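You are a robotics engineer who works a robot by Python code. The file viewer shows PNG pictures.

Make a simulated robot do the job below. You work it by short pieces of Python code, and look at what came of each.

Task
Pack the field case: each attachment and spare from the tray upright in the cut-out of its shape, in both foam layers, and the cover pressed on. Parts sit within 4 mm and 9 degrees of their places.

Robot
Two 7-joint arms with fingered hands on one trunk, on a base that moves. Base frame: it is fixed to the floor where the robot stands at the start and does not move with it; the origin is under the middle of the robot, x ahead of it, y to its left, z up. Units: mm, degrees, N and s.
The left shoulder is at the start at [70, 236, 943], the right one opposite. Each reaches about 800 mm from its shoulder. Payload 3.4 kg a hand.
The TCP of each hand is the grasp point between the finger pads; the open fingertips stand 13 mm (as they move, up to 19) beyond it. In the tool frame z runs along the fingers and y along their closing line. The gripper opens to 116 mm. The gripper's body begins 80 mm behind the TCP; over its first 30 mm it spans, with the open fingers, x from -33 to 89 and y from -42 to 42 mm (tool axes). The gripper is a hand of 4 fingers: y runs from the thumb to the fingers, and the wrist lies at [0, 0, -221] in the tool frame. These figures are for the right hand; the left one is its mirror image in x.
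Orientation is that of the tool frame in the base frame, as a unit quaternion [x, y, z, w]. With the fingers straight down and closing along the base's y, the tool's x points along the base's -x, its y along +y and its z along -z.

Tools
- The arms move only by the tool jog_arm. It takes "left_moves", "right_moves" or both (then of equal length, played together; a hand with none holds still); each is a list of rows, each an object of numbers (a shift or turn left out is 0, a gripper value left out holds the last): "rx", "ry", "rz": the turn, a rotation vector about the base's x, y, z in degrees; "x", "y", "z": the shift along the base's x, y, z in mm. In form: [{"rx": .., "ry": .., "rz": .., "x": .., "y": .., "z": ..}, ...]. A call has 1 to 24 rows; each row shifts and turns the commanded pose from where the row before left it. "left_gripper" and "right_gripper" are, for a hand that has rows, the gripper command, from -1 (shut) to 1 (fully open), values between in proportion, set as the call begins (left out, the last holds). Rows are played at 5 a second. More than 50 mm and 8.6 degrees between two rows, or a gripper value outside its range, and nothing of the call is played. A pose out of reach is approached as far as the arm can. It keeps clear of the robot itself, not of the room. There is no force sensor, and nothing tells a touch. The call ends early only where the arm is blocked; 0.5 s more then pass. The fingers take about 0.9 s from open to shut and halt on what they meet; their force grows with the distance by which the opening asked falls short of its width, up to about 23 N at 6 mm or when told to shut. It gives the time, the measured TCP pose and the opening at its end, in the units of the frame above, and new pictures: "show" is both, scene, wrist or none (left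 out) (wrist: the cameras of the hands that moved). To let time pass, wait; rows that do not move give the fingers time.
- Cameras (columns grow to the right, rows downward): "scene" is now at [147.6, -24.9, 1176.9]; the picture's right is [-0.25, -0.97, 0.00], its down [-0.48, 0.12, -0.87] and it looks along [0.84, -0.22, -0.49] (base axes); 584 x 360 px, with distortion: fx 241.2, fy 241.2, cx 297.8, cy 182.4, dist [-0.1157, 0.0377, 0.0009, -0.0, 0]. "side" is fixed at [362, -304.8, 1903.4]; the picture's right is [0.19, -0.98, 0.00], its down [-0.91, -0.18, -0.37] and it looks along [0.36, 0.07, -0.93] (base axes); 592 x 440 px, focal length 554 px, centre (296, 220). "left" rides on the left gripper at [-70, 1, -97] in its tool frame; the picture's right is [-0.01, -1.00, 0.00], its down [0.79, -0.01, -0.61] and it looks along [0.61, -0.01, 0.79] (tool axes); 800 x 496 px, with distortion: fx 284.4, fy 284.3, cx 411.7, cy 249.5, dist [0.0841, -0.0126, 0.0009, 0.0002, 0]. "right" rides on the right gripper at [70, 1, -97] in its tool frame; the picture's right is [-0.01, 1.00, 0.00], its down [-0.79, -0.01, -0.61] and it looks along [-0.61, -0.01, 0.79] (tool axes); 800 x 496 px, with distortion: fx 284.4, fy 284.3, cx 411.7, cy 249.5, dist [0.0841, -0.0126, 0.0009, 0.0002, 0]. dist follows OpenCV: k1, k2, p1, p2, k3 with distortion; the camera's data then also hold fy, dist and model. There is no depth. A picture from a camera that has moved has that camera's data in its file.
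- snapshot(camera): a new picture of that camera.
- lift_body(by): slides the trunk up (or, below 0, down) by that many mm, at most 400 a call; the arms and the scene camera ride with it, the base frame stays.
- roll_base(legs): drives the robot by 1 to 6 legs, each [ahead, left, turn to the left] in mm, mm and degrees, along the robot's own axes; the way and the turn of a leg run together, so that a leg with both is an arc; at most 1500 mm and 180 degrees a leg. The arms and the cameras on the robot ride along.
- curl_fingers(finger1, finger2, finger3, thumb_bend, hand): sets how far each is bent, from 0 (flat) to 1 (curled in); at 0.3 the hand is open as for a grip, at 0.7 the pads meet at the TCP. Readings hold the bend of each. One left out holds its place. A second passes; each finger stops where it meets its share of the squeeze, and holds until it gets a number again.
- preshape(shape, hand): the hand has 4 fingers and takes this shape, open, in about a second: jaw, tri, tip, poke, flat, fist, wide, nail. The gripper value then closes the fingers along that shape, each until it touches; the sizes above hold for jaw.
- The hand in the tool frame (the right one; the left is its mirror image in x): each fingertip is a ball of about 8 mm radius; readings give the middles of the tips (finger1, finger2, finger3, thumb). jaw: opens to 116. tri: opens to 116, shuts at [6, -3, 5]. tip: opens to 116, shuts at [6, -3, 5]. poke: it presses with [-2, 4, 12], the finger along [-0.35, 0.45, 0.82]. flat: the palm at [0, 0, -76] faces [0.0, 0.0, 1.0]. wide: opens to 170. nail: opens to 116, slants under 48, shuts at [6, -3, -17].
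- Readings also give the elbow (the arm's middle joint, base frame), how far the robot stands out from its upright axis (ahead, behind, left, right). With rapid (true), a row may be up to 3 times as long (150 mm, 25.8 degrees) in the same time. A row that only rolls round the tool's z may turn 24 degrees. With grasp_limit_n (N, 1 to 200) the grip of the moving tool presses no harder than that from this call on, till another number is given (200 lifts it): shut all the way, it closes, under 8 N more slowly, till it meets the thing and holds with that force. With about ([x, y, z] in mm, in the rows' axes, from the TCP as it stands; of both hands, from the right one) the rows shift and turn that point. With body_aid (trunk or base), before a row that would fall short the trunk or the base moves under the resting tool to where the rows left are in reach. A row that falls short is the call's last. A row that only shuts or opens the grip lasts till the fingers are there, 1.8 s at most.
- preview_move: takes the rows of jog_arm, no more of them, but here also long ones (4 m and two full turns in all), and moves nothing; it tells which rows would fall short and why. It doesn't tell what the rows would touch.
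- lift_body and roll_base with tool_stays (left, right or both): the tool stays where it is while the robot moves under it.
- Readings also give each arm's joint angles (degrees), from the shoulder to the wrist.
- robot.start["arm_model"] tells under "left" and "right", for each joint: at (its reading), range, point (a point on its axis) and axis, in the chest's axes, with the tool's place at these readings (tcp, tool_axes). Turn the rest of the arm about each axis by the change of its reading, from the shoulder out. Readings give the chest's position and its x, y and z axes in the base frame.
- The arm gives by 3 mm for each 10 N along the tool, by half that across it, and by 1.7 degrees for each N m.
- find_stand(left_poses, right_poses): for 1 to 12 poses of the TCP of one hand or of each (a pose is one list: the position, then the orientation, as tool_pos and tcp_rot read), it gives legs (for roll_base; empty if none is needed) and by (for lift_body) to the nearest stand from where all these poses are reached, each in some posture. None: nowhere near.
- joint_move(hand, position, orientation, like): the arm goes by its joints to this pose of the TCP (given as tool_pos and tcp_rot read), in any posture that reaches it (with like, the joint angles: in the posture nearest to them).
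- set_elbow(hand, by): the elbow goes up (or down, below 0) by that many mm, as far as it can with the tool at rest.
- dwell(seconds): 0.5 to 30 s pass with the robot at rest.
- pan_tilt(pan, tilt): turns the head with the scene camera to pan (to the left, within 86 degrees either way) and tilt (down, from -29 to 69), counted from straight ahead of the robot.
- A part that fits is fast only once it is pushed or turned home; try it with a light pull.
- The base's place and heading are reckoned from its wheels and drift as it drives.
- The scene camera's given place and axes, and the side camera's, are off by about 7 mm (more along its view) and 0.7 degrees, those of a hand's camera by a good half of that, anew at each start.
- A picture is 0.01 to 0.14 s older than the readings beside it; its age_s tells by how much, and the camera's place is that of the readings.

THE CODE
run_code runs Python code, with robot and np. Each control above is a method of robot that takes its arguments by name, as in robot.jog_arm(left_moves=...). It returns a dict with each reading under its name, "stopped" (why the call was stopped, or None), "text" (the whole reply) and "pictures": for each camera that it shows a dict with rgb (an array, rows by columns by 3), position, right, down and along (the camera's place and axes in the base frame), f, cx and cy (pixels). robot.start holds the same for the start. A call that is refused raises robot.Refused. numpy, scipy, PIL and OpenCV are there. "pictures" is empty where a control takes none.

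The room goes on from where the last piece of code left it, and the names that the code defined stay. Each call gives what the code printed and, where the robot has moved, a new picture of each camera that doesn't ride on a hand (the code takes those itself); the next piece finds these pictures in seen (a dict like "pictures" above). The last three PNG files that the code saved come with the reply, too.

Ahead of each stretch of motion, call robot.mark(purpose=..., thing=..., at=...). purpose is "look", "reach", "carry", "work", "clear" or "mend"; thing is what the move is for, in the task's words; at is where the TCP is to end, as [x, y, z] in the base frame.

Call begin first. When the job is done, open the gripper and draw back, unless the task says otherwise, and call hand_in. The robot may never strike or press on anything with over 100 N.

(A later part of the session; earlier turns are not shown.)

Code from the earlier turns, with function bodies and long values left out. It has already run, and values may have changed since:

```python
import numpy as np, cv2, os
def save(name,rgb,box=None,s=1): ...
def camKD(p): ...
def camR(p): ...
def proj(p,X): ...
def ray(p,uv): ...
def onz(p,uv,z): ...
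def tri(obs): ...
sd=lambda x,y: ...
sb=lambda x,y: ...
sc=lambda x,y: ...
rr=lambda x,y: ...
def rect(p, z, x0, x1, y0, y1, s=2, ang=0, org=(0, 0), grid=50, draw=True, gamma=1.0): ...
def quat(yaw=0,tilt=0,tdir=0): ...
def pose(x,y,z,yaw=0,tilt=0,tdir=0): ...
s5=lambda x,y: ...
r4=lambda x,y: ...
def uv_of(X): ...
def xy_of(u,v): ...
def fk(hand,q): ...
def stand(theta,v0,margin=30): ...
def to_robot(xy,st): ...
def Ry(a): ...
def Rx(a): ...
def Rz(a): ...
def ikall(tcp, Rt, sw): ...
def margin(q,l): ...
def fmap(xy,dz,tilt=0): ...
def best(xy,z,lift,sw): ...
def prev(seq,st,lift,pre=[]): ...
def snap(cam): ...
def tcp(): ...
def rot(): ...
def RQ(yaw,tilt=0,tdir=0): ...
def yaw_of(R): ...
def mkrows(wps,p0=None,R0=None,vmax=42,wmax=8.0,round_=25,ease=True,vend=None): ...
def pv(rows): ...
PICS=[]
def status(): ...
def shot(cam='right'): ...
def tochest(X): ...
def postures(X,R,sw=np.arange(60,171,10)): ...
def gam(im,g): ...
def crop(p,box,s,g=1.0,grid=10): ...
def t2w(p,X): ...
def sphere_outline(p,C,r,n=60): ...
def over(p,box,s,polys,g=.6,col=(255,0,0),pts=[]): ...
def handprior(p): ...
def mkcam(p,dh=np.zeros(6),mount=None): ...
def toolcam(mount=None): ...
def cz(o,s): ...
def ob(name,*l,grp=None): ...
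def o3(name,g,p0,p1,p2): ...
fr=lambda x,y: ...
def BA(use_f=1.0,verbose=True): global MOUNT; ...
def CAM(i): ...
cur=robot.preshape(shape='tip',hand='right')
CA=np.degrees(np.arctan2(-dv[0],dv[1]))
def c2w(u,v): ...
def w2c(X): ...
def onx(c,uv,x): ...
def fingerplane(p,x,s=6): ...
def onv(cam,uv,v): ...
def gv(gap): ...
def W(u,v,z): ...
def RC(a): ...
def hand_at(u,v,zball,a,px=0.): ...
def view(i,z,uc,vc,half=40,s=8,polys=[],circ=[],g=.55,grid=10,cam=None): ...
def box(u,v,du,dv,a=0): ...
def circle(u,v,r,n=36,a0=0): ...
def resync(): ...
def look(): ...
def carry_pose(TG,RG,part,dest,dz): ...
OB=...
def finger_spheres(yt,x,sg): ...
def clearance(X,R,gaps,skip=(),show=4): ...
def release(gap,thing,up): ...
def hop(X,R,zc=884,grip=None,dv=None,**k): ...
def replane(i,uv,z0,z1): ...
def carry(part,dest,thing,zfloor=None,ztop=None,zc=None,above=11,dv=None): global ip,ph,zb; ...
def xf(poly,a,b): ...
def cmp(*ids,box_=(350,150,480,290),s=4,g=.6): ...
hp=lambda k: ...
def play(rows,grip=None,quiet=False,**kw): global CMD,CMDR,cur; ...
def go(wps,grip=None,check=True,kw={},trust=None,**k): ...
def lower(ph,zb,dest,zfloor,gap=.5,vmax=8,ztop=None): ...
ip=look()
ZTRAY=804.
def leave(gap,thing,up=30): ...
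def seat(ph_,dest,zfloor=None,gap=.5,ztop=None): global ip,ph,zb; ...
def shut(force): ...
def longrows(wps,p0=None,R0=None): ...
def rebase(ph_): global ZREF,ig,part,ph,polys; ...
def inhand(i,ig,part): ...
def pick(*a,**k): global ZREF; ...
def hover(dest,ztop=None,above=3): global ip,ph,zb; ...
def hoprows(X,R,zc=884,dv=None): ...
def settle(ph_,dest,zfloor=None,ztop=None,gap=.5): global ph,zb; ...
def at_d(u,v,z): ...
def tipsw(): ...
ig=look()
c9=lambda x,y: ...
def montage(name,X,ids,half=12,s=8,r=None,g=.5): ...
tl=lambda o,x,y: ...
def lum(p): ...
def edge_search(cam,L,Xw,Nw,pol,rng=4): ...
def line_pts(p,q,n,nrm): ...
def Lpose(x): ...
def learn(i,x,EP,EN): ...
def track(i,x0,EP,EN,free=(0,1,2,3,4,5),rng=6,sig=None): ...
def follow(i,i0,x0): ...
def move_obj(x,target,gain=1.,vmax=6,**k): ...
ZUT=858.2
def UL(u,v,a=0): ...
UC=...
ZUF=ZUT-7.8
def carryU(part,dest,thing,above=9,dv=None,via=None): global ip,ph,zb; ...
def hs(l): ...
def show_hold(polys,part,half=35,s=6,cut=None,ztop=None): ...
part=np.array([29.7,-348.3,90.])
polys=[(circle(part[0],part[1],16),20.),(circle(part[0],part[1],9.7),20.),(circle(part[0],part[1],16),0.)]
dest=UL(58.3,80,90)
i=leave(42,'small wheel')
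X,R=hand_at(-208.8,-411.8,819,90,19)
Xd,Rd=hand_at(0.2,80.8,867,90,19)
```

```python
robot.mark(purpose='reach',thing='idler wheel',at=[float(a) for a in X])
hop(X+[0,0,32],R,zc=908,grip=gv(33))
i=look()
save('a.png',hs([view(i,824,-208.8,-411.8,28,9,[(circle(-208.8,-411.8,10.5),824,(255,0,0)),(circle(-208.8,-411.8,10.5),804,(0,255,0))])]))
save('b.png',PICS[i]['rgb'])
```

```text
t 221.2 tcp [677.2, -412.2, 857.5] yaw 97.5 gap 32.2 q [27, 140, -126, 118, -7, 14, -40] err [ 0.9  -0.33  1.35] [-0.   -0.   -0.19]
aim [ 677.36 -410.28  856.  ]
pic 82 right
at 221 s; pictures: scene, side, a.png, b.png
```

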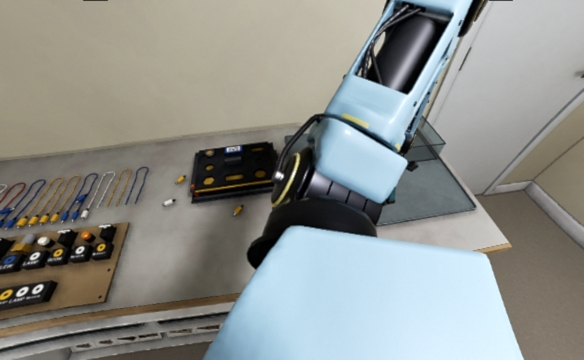

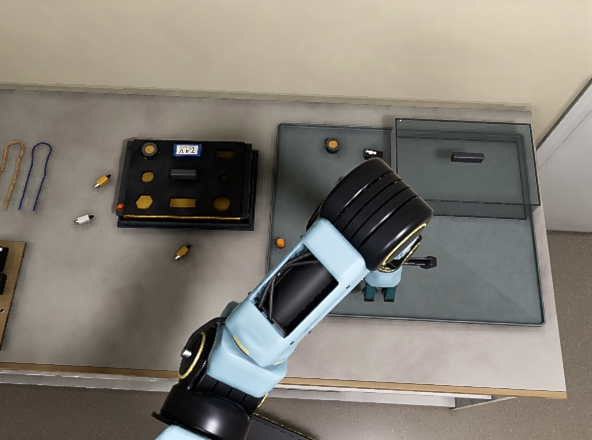

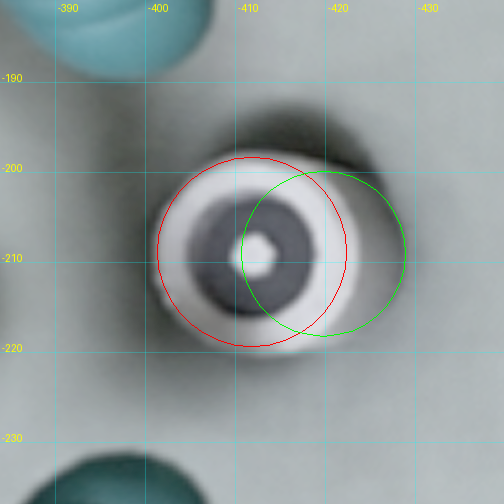

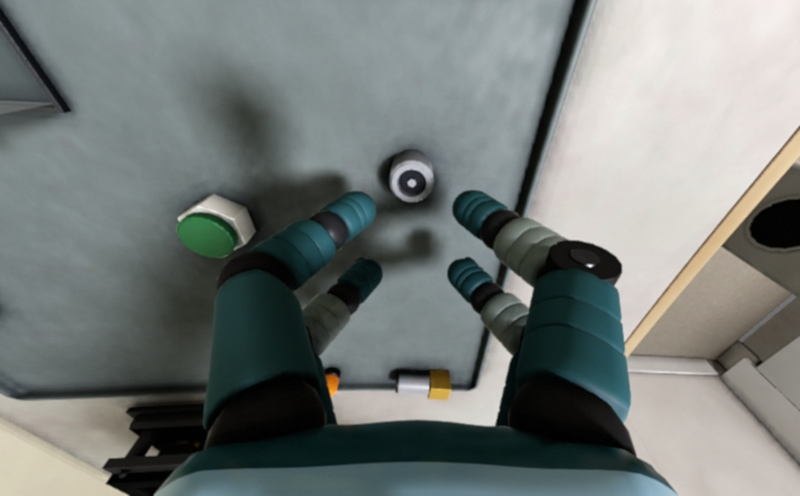

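```python
part=np.array([-209.3,-411.3,90.])
pick(part,817.3,90,19,33,force=16)
print(tipsw())
polys=[(circle(part[0],part[1],11.2),17.5),(circle(part[0],part[1],6.9),18.5),(circle(part[0],part[1],11.2),0.)]
save('a.png',hs([view(ig,821.5,part[0],part[1],28,9,[(q,ZTRAY+h,(255,0,0)) for q,h in polys])]))
```

```text
t 222.5 tcp [678.4, -408.3, 821.3] yaw 97.5 gap 32.2 q [32, 133, -130, 115, -7, 10, -40] err [ 2.18  2.31 -0.64] [ 0.    0.   -0.19]
aim [ 676.8  -409.85  822.3 ]
223.7 16.6 [ 19.    9.6  -9.7 -20. ]
224.5 14.6 [ 15.9   4.8  -5.6 -18.2]
224.8 14.5 [ 15.4   4.8  -5.6 -18.2]
225.1 14.5 [ 15.4   4.8  -5.6 -18.2]
pic 83 right
[[-223.1, -410.7, 816.4], [-212.4, -373.4, 817.5], [-202.0, -372.2, 816.6], [-189.5, -410.9, 817.2]]
at 225 s; pictures: scene, side, a.png
```

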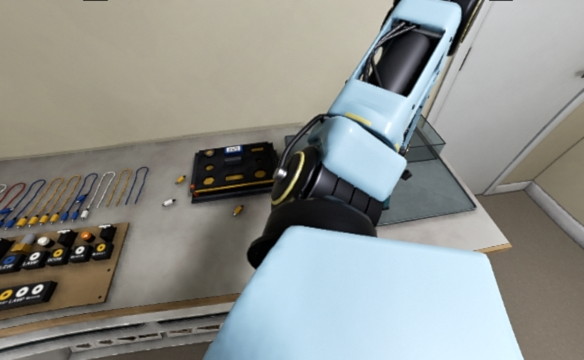

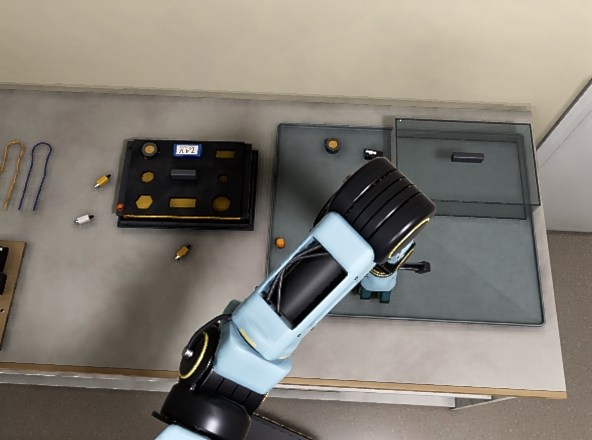

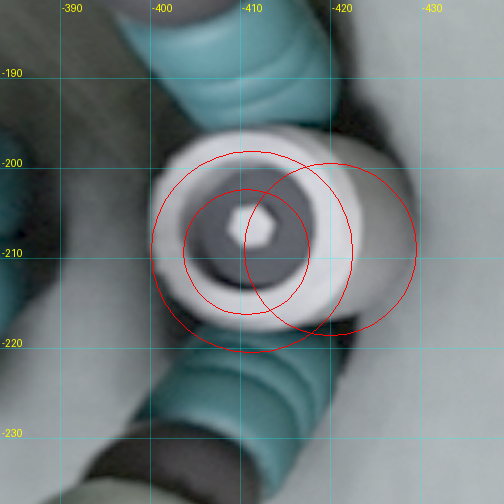

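```python
part=np.array([-206.5,-411.5,90.])
polys=[(circle(part[0],part[1],11.5),17.5),(circle(part[0],part[1],6.9),18.5),(circle(part[0],part[1],11.5),0.)]
dest=UL(0,80,90)
carryU(part,dest,'idler wheel')
show_hold(polys,part,half=28,s=7.5)
```

```text
t 228.9 tcp [817.0, 104.1, 882.2] yaw 97.4 gap 14.2 q [-56, 134, -3, 69, -28, 49, 46] err [ 1.38 -0.78 -2.02] [-0.16 -0.01 -0.23]
aim [816.88 106.6  884.15]
pic 84 right
part now [-0.52 78.15 89.92] 865.6051109584223
at 229 s; pictures: scene, side, a.png
```

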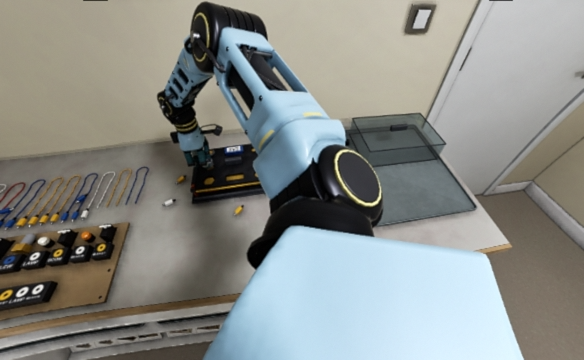

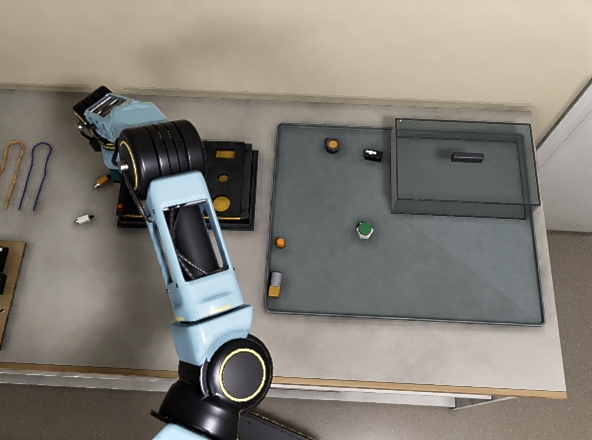

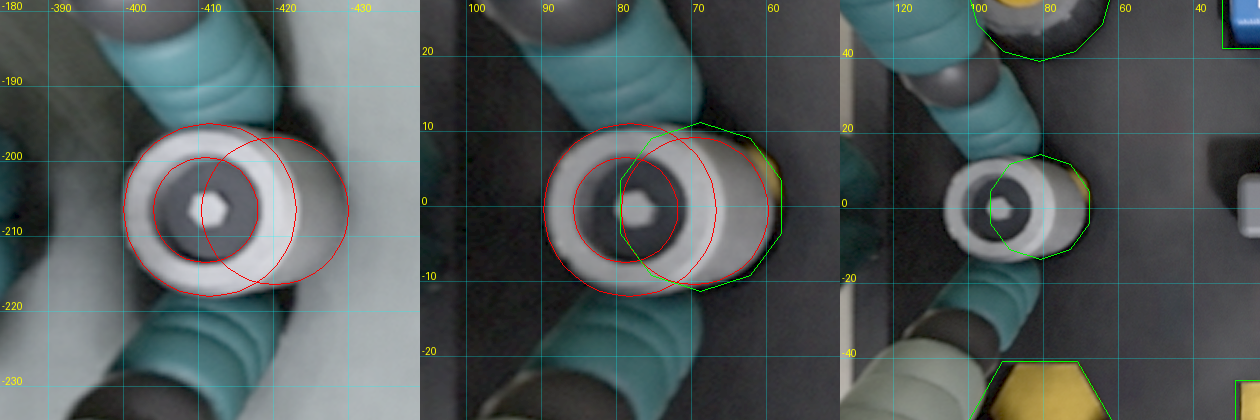

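```python
settle([-0.4,77.9,90],dest,zfloor=ZUF,ztop=ZUT,gap=3.5)
show_hold(polys,part,half=28,s=7.5)
print(tipsw())
```

```text
t 229.7 tcp [816.9, 107.2, 877.5] yaw 97.4 gap 14.3 q [-57, 134, -3, 68, -28, 49, 46] err [ 1.23  0.48 -2.51] [-0.    0.   -0.33]
pic 85 right
part now [ 0.17 80.42 90.  ] 860.3438417315846
t 230.2 tcp [816.5, 107.1, 871.9] yaw 97.4 gap 14.1 q [-59, 134, -2, 67, -28, 49, 46] err [ 0.9   0.43 -1.19] [-0.15 -0.17 -0.43]
aim [816.76 106.77 870.84]
pic 86 right
seat err [-0.4   0.09  1.29]
seated [-0.23 80.84 90.01] 855.2244853052397
[[-17.0, 81.9, 867.6], [-6.2, 119.3, 868.7], [4.2, 120.4, 867.8], [16.6, 81.6, 868.5]]
at 230 s; pictures: scene, side, a.png
```

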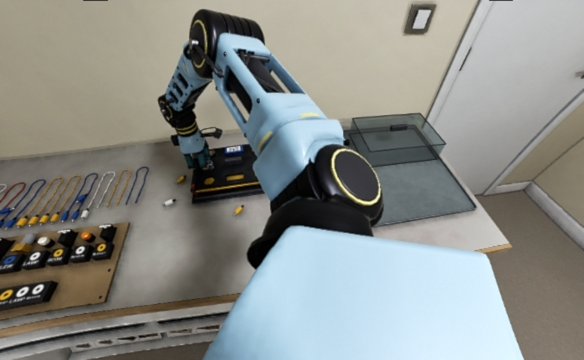

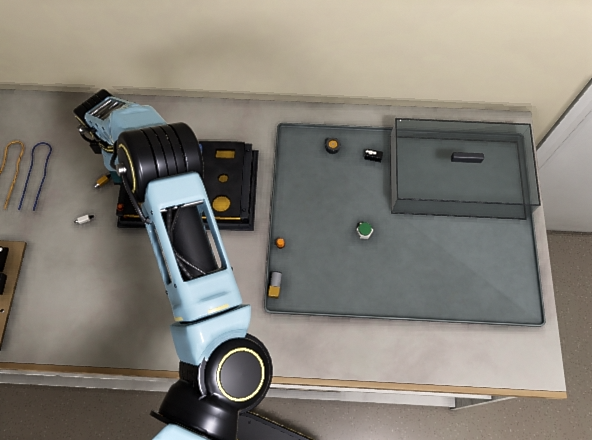

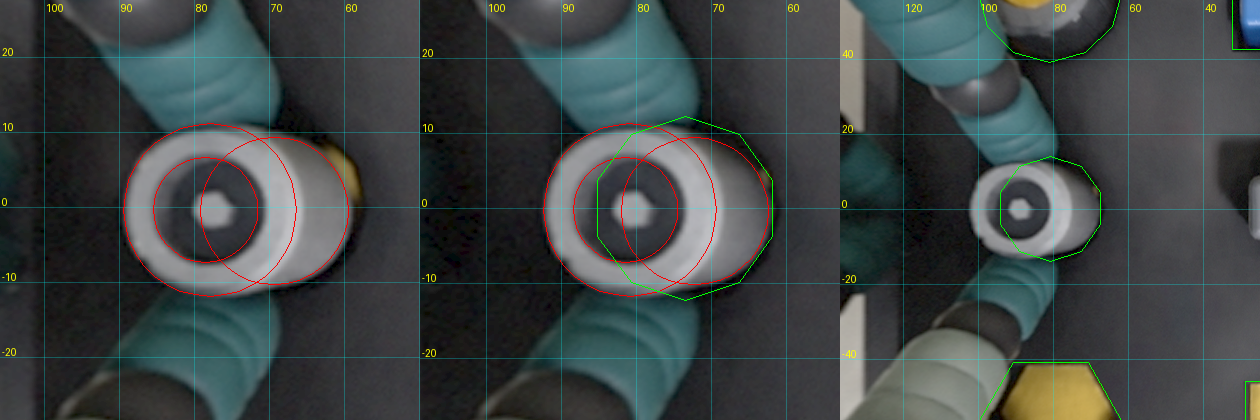

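```python
i=leave(30,'idler wheel')
OB.pop('idler'); OB['idl1']=(circle(0.2,80.8,11.5),869)
save('a.png',hs([view(i,ZUF+17.5,dest[0],dest[1],28,9,[(circle(dest[0],dest[1],11.5),ZUF+17.5,(255,0,0))]+[(q,ZUT,(0,255,0)) for q in UC.values()]),
  view(82,817,-94.2,-380.1,28,9)]))
X,R=hand_at(-94.2,-380.1,818,90,19)
print(clearance(X,R,([31,41],[0,20,41]),skip=('hex',)))
Xd,Rd=hand_at(-58.1,80.7,867,90,19); print(clearance(Xd,Rd,([31,40],[0,20,40]),skip=('foam',)))
print(pv(longrows(hoprows(X+[0,0,32],R,zc=908)+[(X,R)])))
print(UC['hex'])
```

```text
t 231.6 tcp [816.9, 107.4, 872.1] yaw 97.4 gap 31.3 q [-59, 134, -2, 67, -28, 49, 46] err [ 1.3   0.73 -0.99] [-0.06 -0.25 -0.43]
t 232.4 tcp [816.5, 104.3, 900.0] yaw 97.4 gap 30.3 q [-52, 134, -5, 69, -29, 51, 46] err [ 1.22 -1.42 -2.73] [-0.08 -0.09 -0.43]
pic 87 right
[('cover', 46.9), ('servo', 121.1), ('beacon', 121.3), ('motor', 133.7)]
[('idl1', 8.2), ('handle', 48.2), ('sw1', 55.4), ('batt', 74.2)]
every row is in reach
[[-40.82  90.7 ]
 [-58.14 100.7 ]
 [-75.46  90.7 ]
 [-75.46  70.7 ]
 [-58.14  60.7 ]
 [-40.82  70.7 ]]
at 232 s; pictures: scene, side, a.png
```

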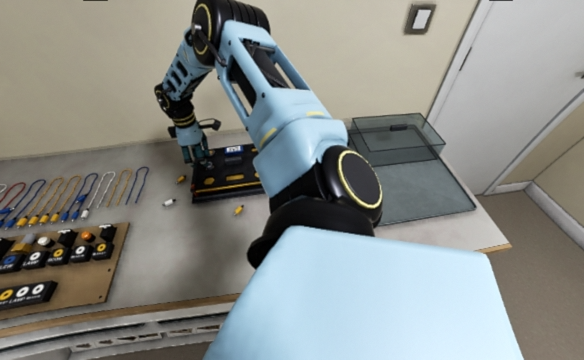

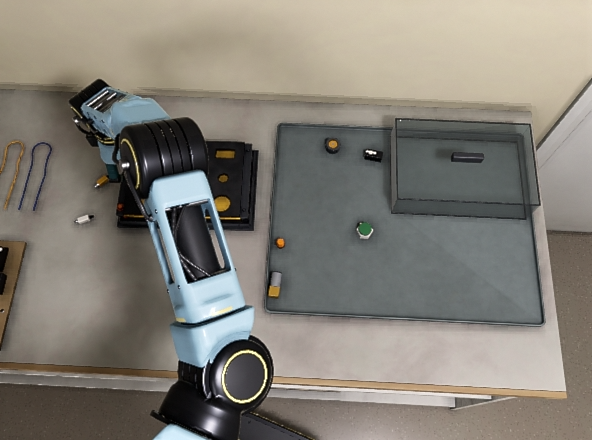

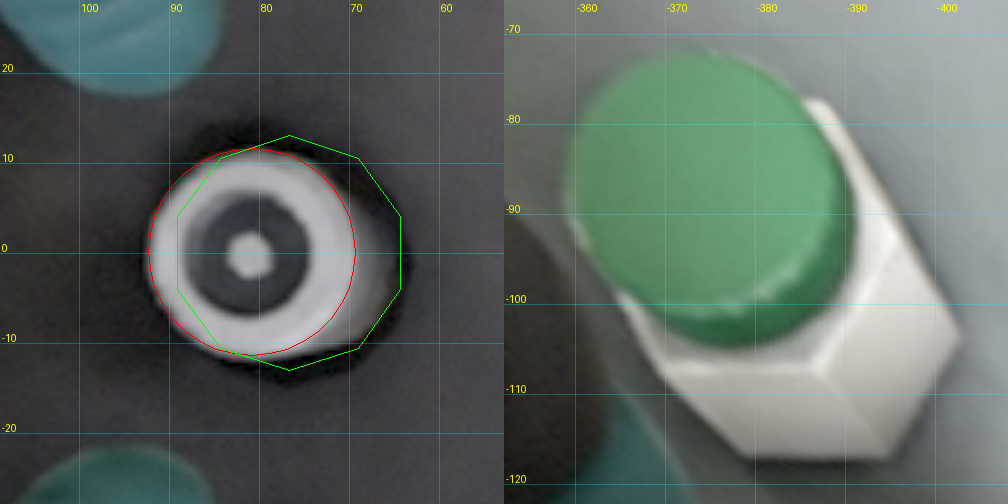

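```python
robot.mark(purpose='reach',thing='hex push button',at=[float(a) for a in X])
hop(X+[0,0,32],R,zc=908,grip=gv(42))
i=look()
def hexa(u,v,af,a=0): return np.array([[u+af/np.sqrt(3)*np.cos(np.radians(30+60*k+a)),v+af/np.sqrt(3)*np.sin(np.radians(30+60*k+a))] for k in range(6)])
pp=[(hexa(-94.2,-380.1,31),819,(255,0,0)),(hexa(-94.2,-380.1,31),804,(0,255,0)),(circle(-94.2,-380.1,13.5),826,(255,0,0))]
save('a.png',hs([view(i,819,-94.2,-380.1,30,8,pp),view(82,819,-94.2,-380.1,30,8,pp)]))
```

```text
t 235.9 tcp [785.3, -365.7, 854.3] yaw 97.4 gap 42.2 q [32, 132, -112, 101, -32, 28, -7] err [-0.59 -0.94 -1.16] [-0.08 -0.09 -0.35]
aim [ 786.66 -363.45  855.  ]
pic 88 right
at 236 s; pictures: scene, side, a.png
```

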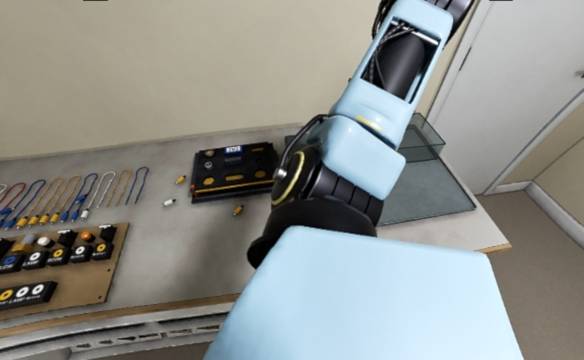

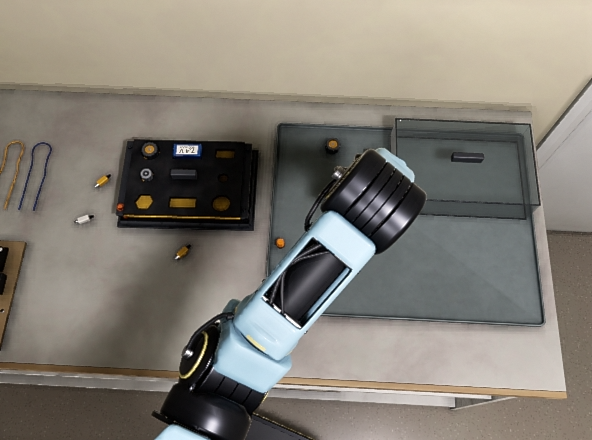

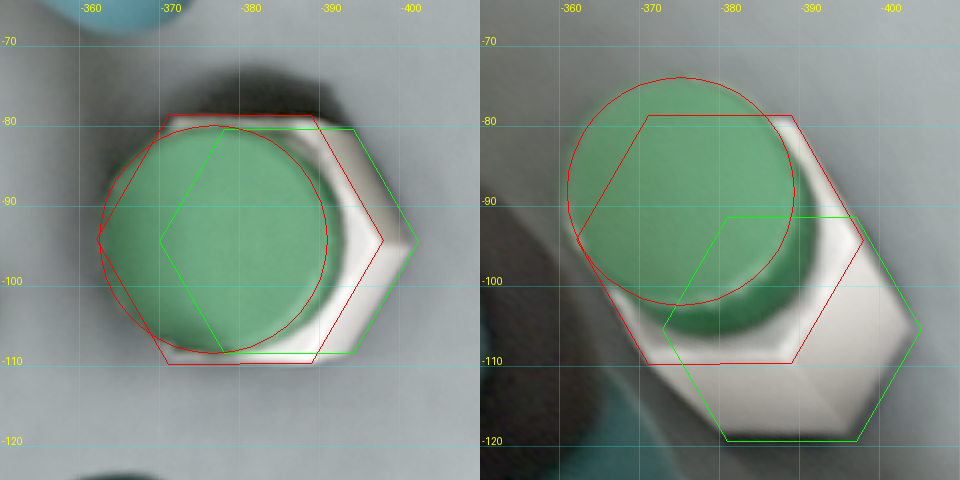

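```python
part=np.array([-94.4,-380.1,90.])
pick(part,818.3,90,19,42,force=18,off=(-.6,0))
print(tipsw())
polys=[(hexa(part[0],part[1],31),15.5),(circle(part[0],part[1],13.5),22.),(hexa(part[0],part[1],31),0.)]
save('a.png',hs([view(ig,819.5,part[0],part[1],30,8,[(q,ZTRAY+h,(255,0,0)) for q,h in polys])]))
```

```text
t 237.1 tcp [784.8, -362.1, 823.2] yaw 97.4 gap 42.2 q [34, 126, -116, 98, -31, 25, -7] err [-0.94  1.58 -0.74] [-0.08 -0.09 -0.35]
aim [ 785.86 -363.56  823.3 ]
238.3 24.9 [ 24.   14.3 -16.8 -21.1]
239.1 19.4 [ 23.3   5.5  -9.3 -21.3]
239.7 18.3 [ 19.5   3.4  -5.7 -20.3]
240.0 18.3 [ 19.5   3.4  -5.7 -20.3]
pic 89 right
[[-115.7, -379.9, 819.0], [-99.4, -341.6, 819.0], [-90.3, -341.3, 819.1], [-75.9, -380.4, 819.8]]
at 240 s; pictures: scene, side, a.png
```

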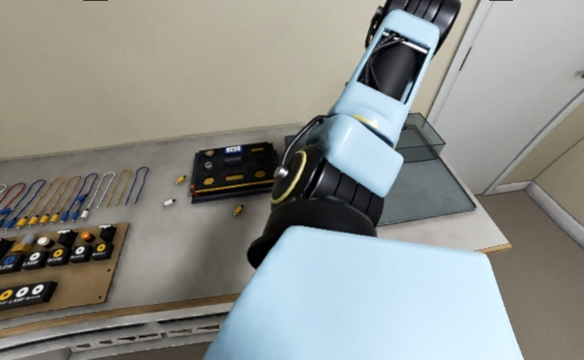

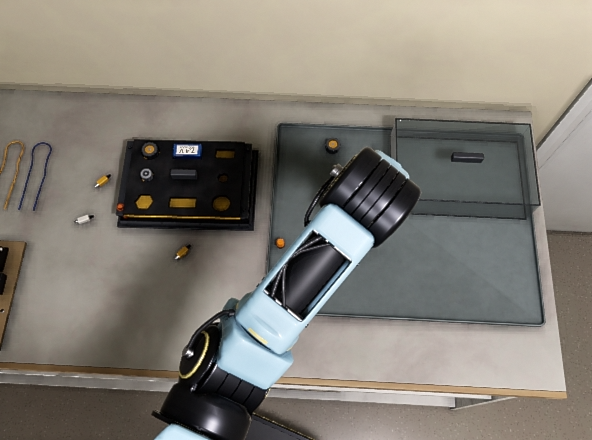

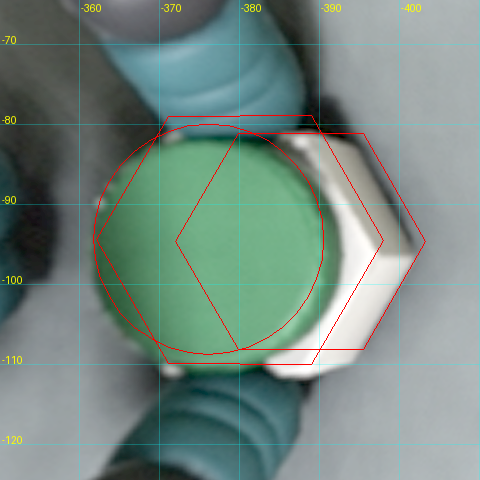

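```python
part=np.array([-96.1,-379.9,90.])
polys=[(hexa(part[0],part[1],31),15.5),(circle(part[0],part[1],13.7),21.5),(hexa(part[0],part[1],31),0.)]
dest=UL(-58.3,80,90)
carryU(part,dest,'hex push button')
show_hold(polys,part,half=30,s=7)
```

```text
t 243.5 tcp [760.3, 97.4, 885.3] yaw 97.5 gap 17.6 q [-46, 135, -6, 86, -37, 43, 58] err [ 0.56  0.19 -1.46] [ 0.    0.   -0.03]
aim [760.33  98.13 886.14]
pic 90 right
part now [-58.37  81.13  89.99] 866.7544916267815
at 244 s; pictures: scene, side, a.png
```

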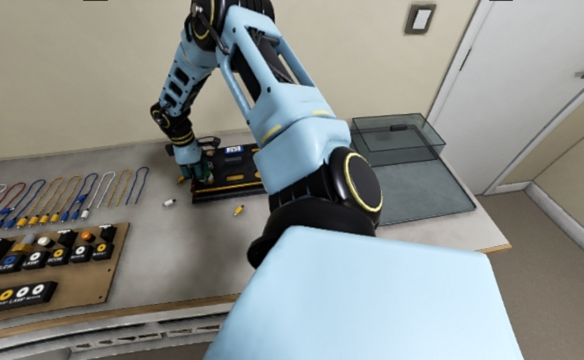

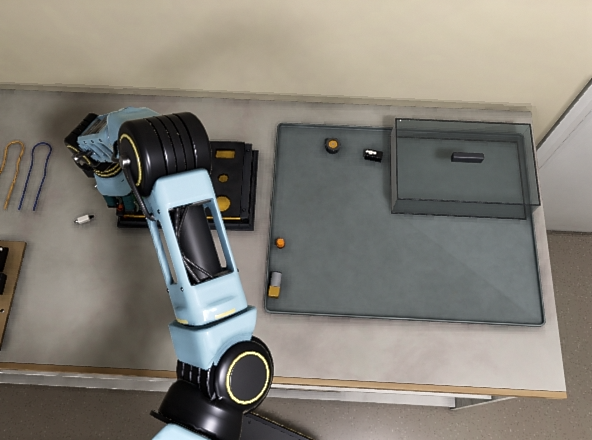

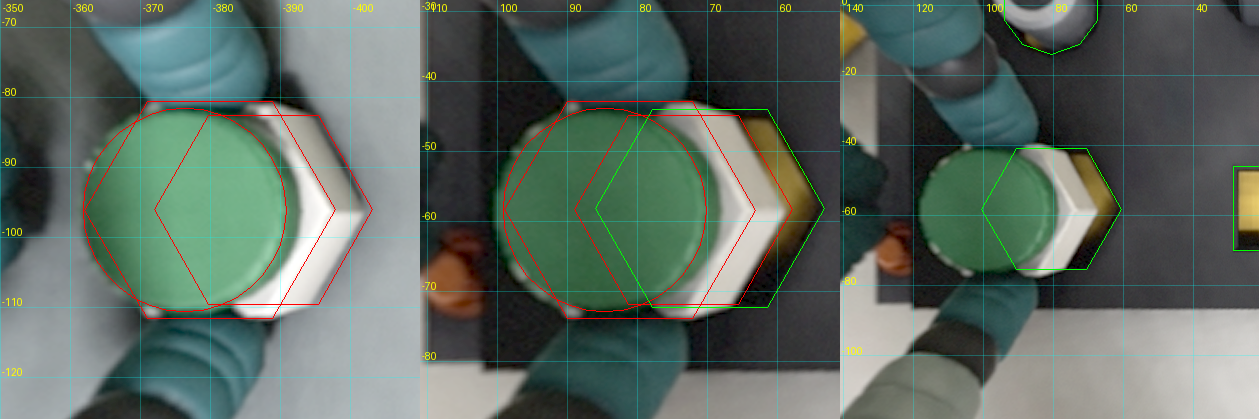

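```python
settle([-58.3,81.6,90],dest,zfloor=ZUF,ztop=ZUT,gap=1.8)
show_hold(polys,part,half=30,s=7)
print(tipsw())
```

```text
t 244.5 tcp [759.8, 98.7, 874.7] yaw 97.5 gap 17.8 q [-48, 135, -6, 85, -37, 42, 58] err [-0.07  2.08  2.55] [-0.08 -0.09 -0.13]
aim [760.28  97.83 871.15]
pic 91 right
seat err [-0.43  0.25  3.65]
Traceback (most recent call last):
  File "code113", line 1, in <module>
    settle([-58.3,81.6,90],dest,zfloor=ZUF,ztop=ZUT,gap=1.8)
    ~~~~~~^^^^^^^^^^^^^^^^^^^^^^^^^^^^^^^^^^^^^^^^^^^^^^^^^^
  File "code61", line 7, in settle
    seat(q,dest,zfloor,gap=gap,ztop=ztop); ph,zb=inhand(ip,ig,part); print('seated',ph,zb)
    ~~~~^^^^^^^^^^^^^^^^^^^^^^^^^^^^^^^^^
  File "code45", line 7, in seat
    if e[2]>3.0: raise RuntimeError('stands high')
                 ^^^^^^^^^^^^^^^^^^^^^^^^^^^^^^^^^
RuntimeError: stands high
at 244 s; pictures: scene, side
```

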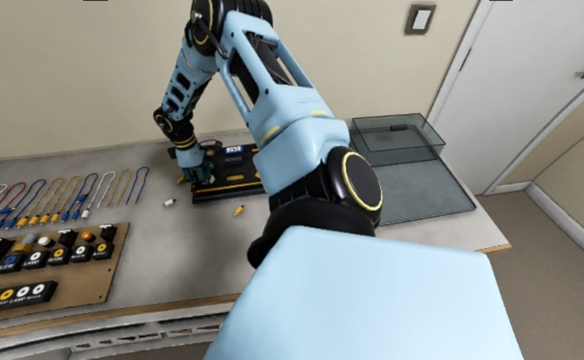

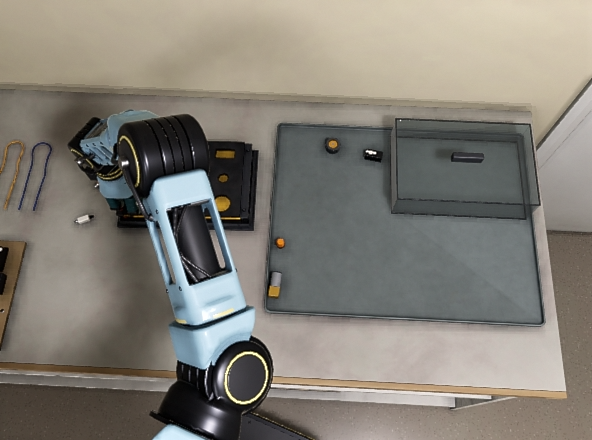

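```python
ph,zb=inhand(ip,ig,part); print(ph,zb)
show_hold(polys,part,half=30,s=7)
print(tipsw()); print(cur['right_fingertips'])
save('b.png',PICS[ip]['rgb'])
```

```text
[-58.57  81.18  90.05] 855.8519554515024
[[-78.3, 80.7, 870.8], [-62.0, 119.0, 870.9], [-52.9, 119.3, 871.0], [-38.5, 80.3, 871.6]]
[[19.2, 19.5, 4.0], [-19.2, 3.4, 3.9], [-19.5, -5.7, 3.8], [19.5, -20.3, 3.2]]
at 244 s; pictures: a.png, b.png
```

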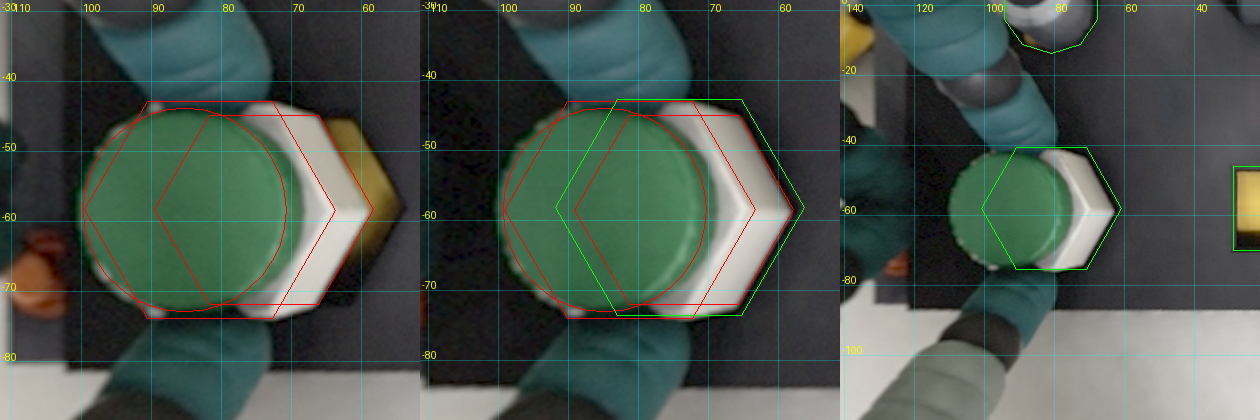

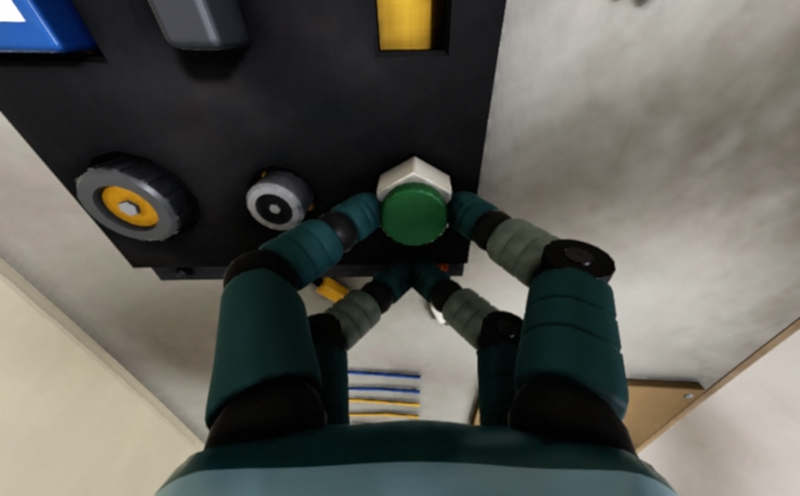

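```python
t0=tcp().copy()
play([dict(z=-3.0)])
ip=look(); ph,zb=inhand(ip,ig,part); print(tcp()-t0,ph,zb)
show_hold(polys,part,half=30,s=7)
```

```text
t 245.0 tcp [758.8, 98.1, 872.3] yaw 97.5 gap 17.8 q [-49, 134, -5, 84, -37, 41, 58] err [-1.07  1.48  3.15] [ 0.25 -0.06 -0.13]
pic 92 right
[-0.38  0.27 -2.4 ] [-58.9   81.6   90.02] 853.344219785199
at 245 s; pictures: scene, side, a.png
```

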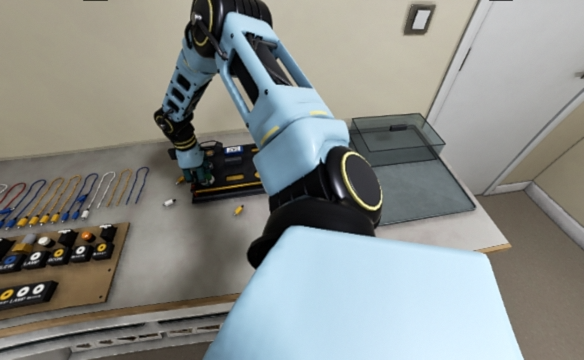

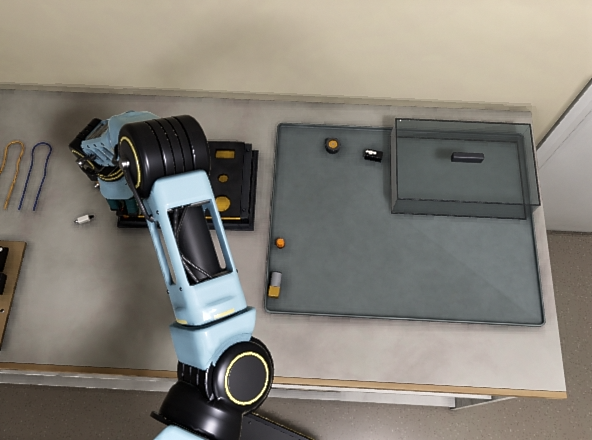

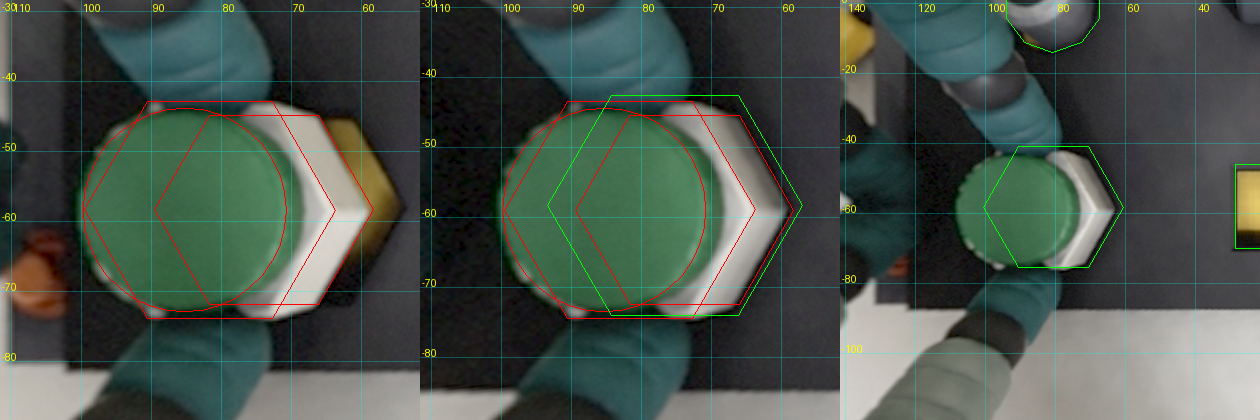

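```python
i=leave(40,'hex push button')
OB.pop('hex'); OB['hex1']=(circle(-58.1,80.7,18),872)
save('a.png',hs([view(i,ZUF+15.5,dest[0],dest[1],30,8,[(hexa(dest[0],dest[1],31),ZUF+15.5,(255,0,0)),(circle(dest[0],dest[1],13.7),ZUF+21.5,(255,0,0))]+[(q,ZUT,(0,255,0)) for q in UC.values()]),
   view(i,ZUT,-58,0,40,6,[(q,ZUT,(0,255,0)) for q in UC.values()])]))
# which earlier pictures saw the motor from nearby?
for k in range(len(PICS)):
    try:
        c=CAM(k)
        if 'tcp' in c:
            uv=w2c(c['position']); d=np.hypot(uv[0]+213,uv[1]+200)
            if d<200: print(k,np.round(uv),round(c['position'][2]),round(d),round(yaw_of(c['rot'])-CA))
    except Exception as e: pass
print(OB['motor'],OB['beacon'][0].mean(0),UC['motor'])
```

```text
t 246.4 tcp [760.7, 97.2, 871.9] yaw 97.5 gap 48.1 q [-49, 135, -6, 85, -37, 41, 58] err [0.83 0.58 2.75] [ 0.12 -0.56 -0.13]
t 247.4 tcp [762.5, 98.0, 901.0] yaw 97.5 gap 39.3 q [-43, 135, -8, 86, -37, 45, 58] err [ 3.72  0.29 -0.8 ] [-0.08 -0.09 -0.13]
pic 93 right
4 [-210. -379.] 987 179 1
7 [ -58. -159.] 951 160 90
8 [ -58. -159.] 939 161 90
9 [-144. -296.] 965 118 -170
10 [-156. -288.] 931 105 -167
14 [ -80. -282.] 958 156 -180
15 [ -82. -281.] 925 154 -180
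19 [-160. -165.] 959 63 -90
20 [-159. -165.] 927 64 -91
22 [-161. -166.] 958 62 -91
23 [-160. -167.] 928 62 -92
(array([[-186., -190.],
       [-186., -210.],
       [-240., -210.],
       [-240., -190.]]), 825) [-128. -204.] [[-46.   28.7]
 [-46.  -27.3]
 [-70.  -27.3]
 [-70.   28.7]]
at 247 s; pictures: scene, side, a.png
```

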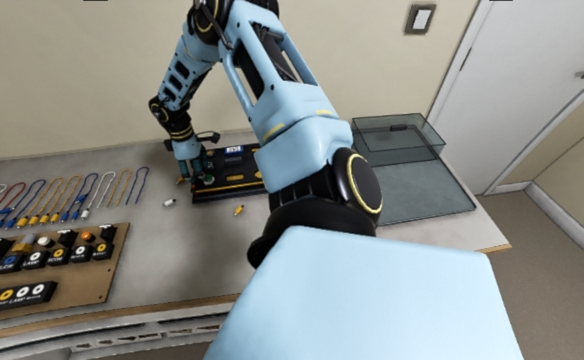

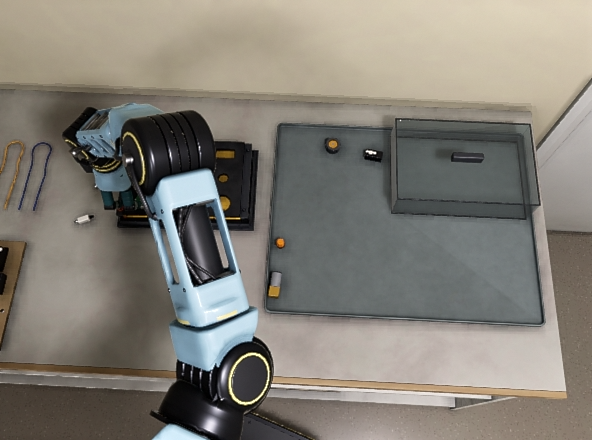

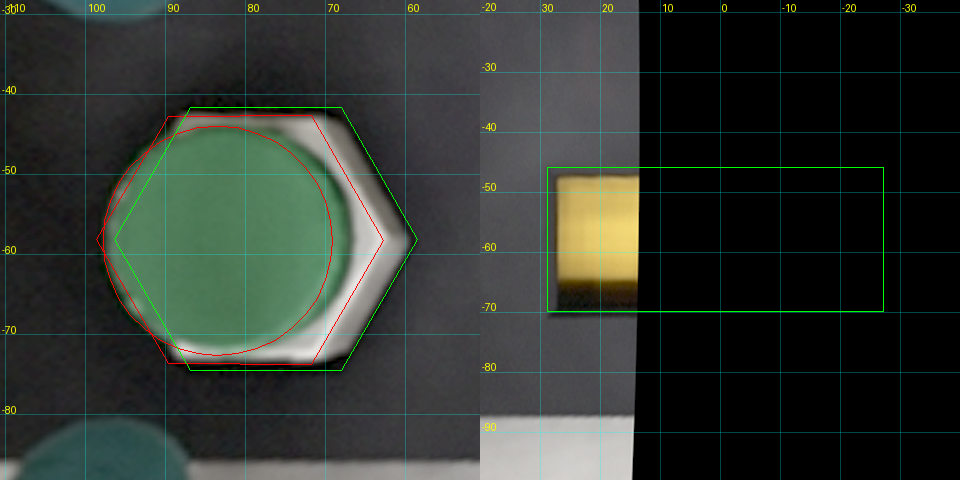

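```python
save('a.png',hs([view(k,822,-213,-200,42,5) for k in (19,22,10)]))
save('b.png',hs([view(k,822,-213,-200,42,5) for k in (82,83,77)]))
def cr(k,X,h=45,s=5):
    return view(k,814,-213,-200,h,s)
print([np.round(w2c(CAM(k)['position'])) for k in (19,22,10,82,83,77)])
```

```text
[array([-160., -165.]), array([-161., -166.]), array([-156., -288.]), array([-210., -474.]), array([-207., -471.]), array([  26., -411.])]
at 247 s; pictures: a.png, b.png
```

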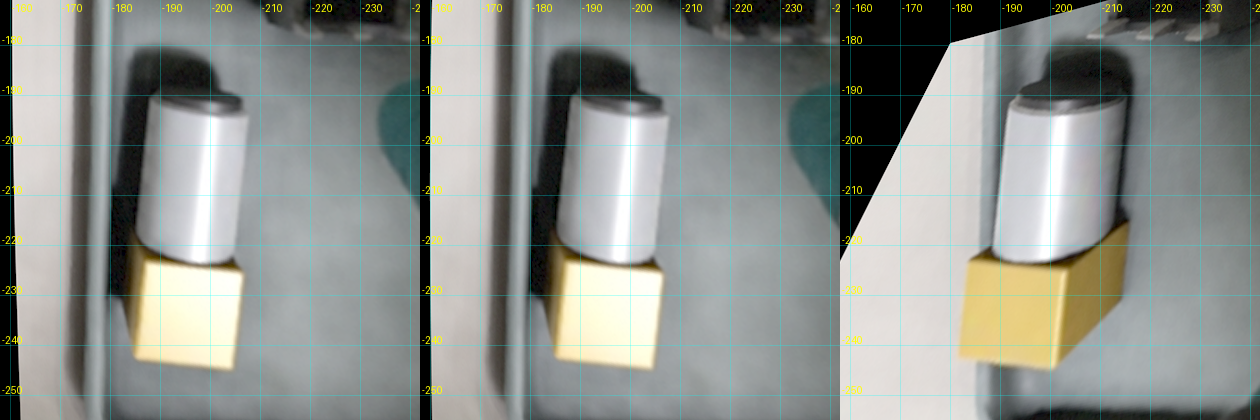

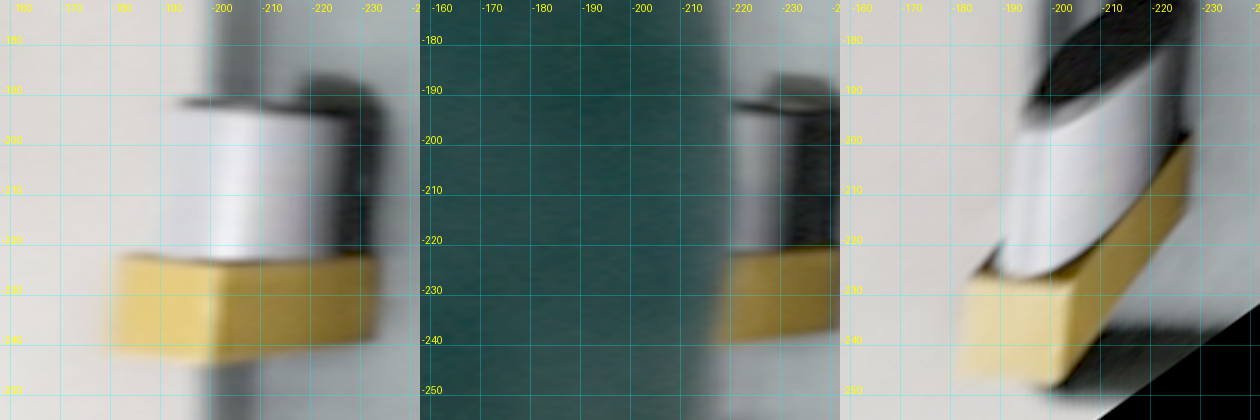

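```python
OB['rim']=(np.array([[-260,-176.3],[150,-176.3],[150,-180.3],[-260,-180.3]]),811)
mot=np.array([-216.2,-196.8,173.6])
X,R=hand_at(mot[0],mot[1],821,mot[2],0); print(X)
print(clearance(X,R,([18,28],[18,28]),skip=('motor',)))
print(pv(longrows(hoprows(X+[0,0,32],R,zc=908)+[(X,R)])))
np.set_printoptions(linewidth=200,suppress=True)
print(np.round(postures(X,R)) if postures(X,R) is not None else None)
am=robot.start['arm_model']['right']; print(am)
print({k:v for k,v in cur.items() if k not in('pictures','text')})
```

```text
[ 643.67 -217.05  826.  ]
[('rim', 2.0), ('beacon', 54.9), ('foam', 100.1), ('handle', 216.2)]
right hand would fall short: row 4 (row 4: joint 2, 4 at its end (1 is at the shoulder); short by 12.0 mm and 3.0 degrees; another posture of the arm reaches the last pose; with body_aid the robot looks for a place from which the rows are in reach)
[[  60. -108.   40.   59.  137. -115.   51.  -13.]
 [  70.  -98.   35.   55.  137. -116.   59.  -17.]
 [  80.  -89.   29.   53.  137. -119.   67.  -22.]
 [  90.  -80.   23.   52.  137. -122.   74.  -27.]
 [ 100.  -72.   17.   52.  137. -126.   82.  -32.]
 [ 110.  -64.   12.   52.  137. -130.   89.  -37.]
 [ 120.  -57.    6.   54.  137. -135.   95.  -43.]
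 [ 130.  -49.    0.   56.  137. -140.  101.  -50.]
 [ 140.  -40.   -5.   59.  137. -147.  106.  -57.]
 [ 150.  -32.  -10.   63.  137. -154.  111.  -65.]
 [ 160.  -23.  -14.   68.  137. -162.  114.  -74.]
 [ 170.  -14.  -17.   73.  137. -171.  116.  -84.]]
{'at': [146.34, 47.51, -108.7, 87.57, -53.04, 115.23, 132.21], 'range': [[-66.0, 170.0], [-23.0, 147.0], [-147.0, 147.0], [2.0, 144.0], [-164.0, 164.0], [-115.0, 115.0], [-172.0, 172.0]], 'point': [[67.6, -168.7, 0.4], [67.6, -235.6, 0.4], [98.2, -296.1, 46.6], [188.4, -418.8, 166.1], [263.1, -381.7, 223.4], [401.0, -256.1, 311.8], [401.3, -256.2, 256.8]], 'axis': [[0.0, -1.0, 0.0005], [0.8337, -0.0003, -0.5522], [0.3729, -0.7372, 0.5635], [-0.6592, 0.2169, 0.72], [0.6682, 0.6082, 0.4285], [-0.672, 0.7405, -0.0032], [0.004, -0.0007, -1.0]], 'slides': [False, False, False, False, False, False, False], 'tcp': [401.9, -256.3, 90.4], 'tool_axes': [[-1.0, -0.0002, -0.004], [-0.0002, 1.0, -0.0007], [0.004, -0.0007, -1.0]]}
{'stopped': None, 'clock': 247.4, 'left_tool_pos': [158.4, 233.5, 1302.2], 'left_tcp_rot': [-0.622, 0.783, 0.0, -0.002], 'left_finger_gap': 116.0, 'left_shape': 'jaw', 'left_bend': [0.3, 0.3, 0.3, 0.3], 'left_fingertips': [[-18.6, 66.0, 4.5], [19.5, 66.8, 5.5], [19.0, -66.1, 5.2], [-18.9, -66.2, 4.8]], 'left_joint angles': [133.5, 25.0, -93.5, 71.9, -55.3, 115.3, -36.3], 'left_elbow': [-81.4, 102.5, 1381.1], 'right_tool_pos': [762.573790883026, 97.2410882677174, 900.9245505558303], 'right_tcp_rot': [0.7519105332478306, -0.6592639971120743, 0.0012105215791172654, 0.00025834140251788224], 'right_finger_gap': 39.3, 'right_shape': 'tip', 'right_bend': [0.57, 0.57, 0.57, 0.56], 'right_fingertips': [[19.4, 26.6, 3.8], [-18.7, 27.0, 4.2], [-18.8, -26.7, 4.9], [19.4, -27.6, 5.3]], 'right_joint angles': [-43.1, 135.0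, -7.7, 86.0, -36.7, 44.7, 57.8], 'right_elbow': [647.8, -101.9, 1322.3], "right joints allow a turn about the tool's z of": [130.0, -240.0], 'trunk travel left (down, up)': [-709.0, 231.0], 'robot x, y, heading': [179.1, -225.3, 76.8], 'stands out': [537.0, 263.0, 391.0, 566.0], 'chest position': [180.0, -221.1, 1202.9], 'chest axes': [[0.2254, 0.9743, -0.0028], [-0.9743, 0.2254, 0.0011], [0.0017, 0.0025, 1.0]], 'head pan, tilt': [-80.0, 50.0]}
at 247 s; pictures: scene, side
```

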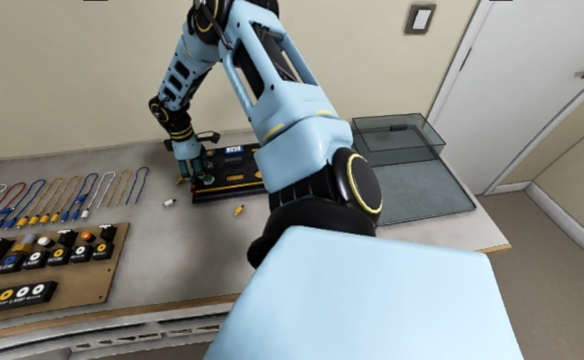

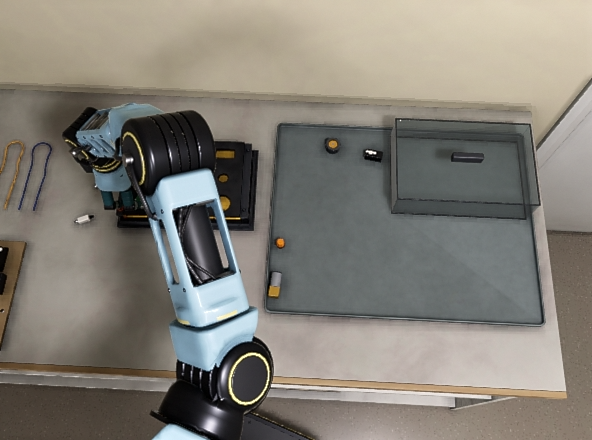

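```python
p=seen['side']
def onzp(p,uv,z):
    d=ray(p,uv); return p['position']+d*(z-p['position'][2])/d[2]
E=[onzp(p,uv,800) for uv in [(5,372),(120,376),(300,383),(560,392)]]
print(np.round(w2c(np.array(E))))
def chain(d,items):
    S=np.r_[c2w(0,d)-c2w(0,0),0]
    for name,wps in items:
        w=[(np.asarray(a[0])+S,)+tuple(a[1:]) for a in wps]
        w=[(tcp()+[0,0,3],rot())]+w
        print(d,name,pv(longrows(w))[:230])
Xm,Rm=hand_at(mot[0],mot[1],821,mot[2],0); Xmd,Rmd=hand_at(-58,0.7,867,90,0)
Xb,Rb=hand_at(-128,-204,821,90,19); Xbd,_=hand_at(0,-79,867,90,19)
Xs,Rs=hand_at(106,-312,819,90,19); Xsd,_=hand_at(-58,-79,867,90,19)
Xv,Rv=hand_at(85.7,-404,819,78,19); Xvd,_=hand_at(58,-79,867,90,19)
Xc,Rc=hand_at(46,-583,889,90,0); Xcd,_=hand_at(0,0,892,90,0)
up=lambda X,z: np.r_[X[:2],z]
for d in (150,175,200):
    chain(d,[('motor',[(up(Xm,880),Rm),(Xm,Rm),(up(Xm,875),Rm),(up(Xmd,908),Rmd),(Xmd,Rmd)]),
     ('beacon',[(up(Xb,908),Rb),(Xb,Rb),(up(Xb,905),Rb),(up(Xbd,908),Rb),(Xbd,Rb)]),
     ('swA',[(up(Xs,908),Rs),(Xs,Rs),(up(Xs,905),Rs),(up(Xsd,908),Rs),(Xsd,Rs)]),
     ('servo',[(up(Xv,908),Rv),(Xv,Rv),(up(Xv,905),Rv),(up(Xvd,908),Rs),(Xvd,Rs)]),
     ('cover',[(up(Xc,935),Rc),(Xc,Rc),(up(Xc,990),Rc),(up(Xcd,990),Rc),(Xcd,Rc)])])
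```

```text
[[-421.  322.]
 [-415.   99.]
 [-407. -247.]
 [-394. -743.]]
150 motor every row is in reach
150 beacon every row is in reach
150 swA every row is in reach
150 servo every row is in reach
150 cover every row is in reach
175 motor every row is in reach
175 beacon every row is in reach
175 swA every row is in reach
175 servo every row is in reach
175 cover right hand would fall short: row 12 (row 12: joint 1, 2 at its end (1 is at the shoulder); short by 12.0 mm and 0.0 degrees; another posture of the arm reaches the last pose; with body_aid the robot looks for a place from which th
200 motor every row is in reach
200 beacon every row is in reach
200 swA right hand would fall short: row 6 (row 6: joint 1 at its end (1 is at the shoulder); short by 21.0 mm and 0.0 degrees; another posture of the arm reaches the last pose; with body_aid the robot looks for a place from which the row
200 servo every row is in reach
200 cover right hand would fall short: row 12 (row 12: joint 1, 2 at its end (1 is at the shoulder); short by 46.0 mm and 0.0 degrees; another posture of the arm reaches the last pose; with body_aid the robot looks for a place from which th
at 247 s; pictures: scene, side
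```

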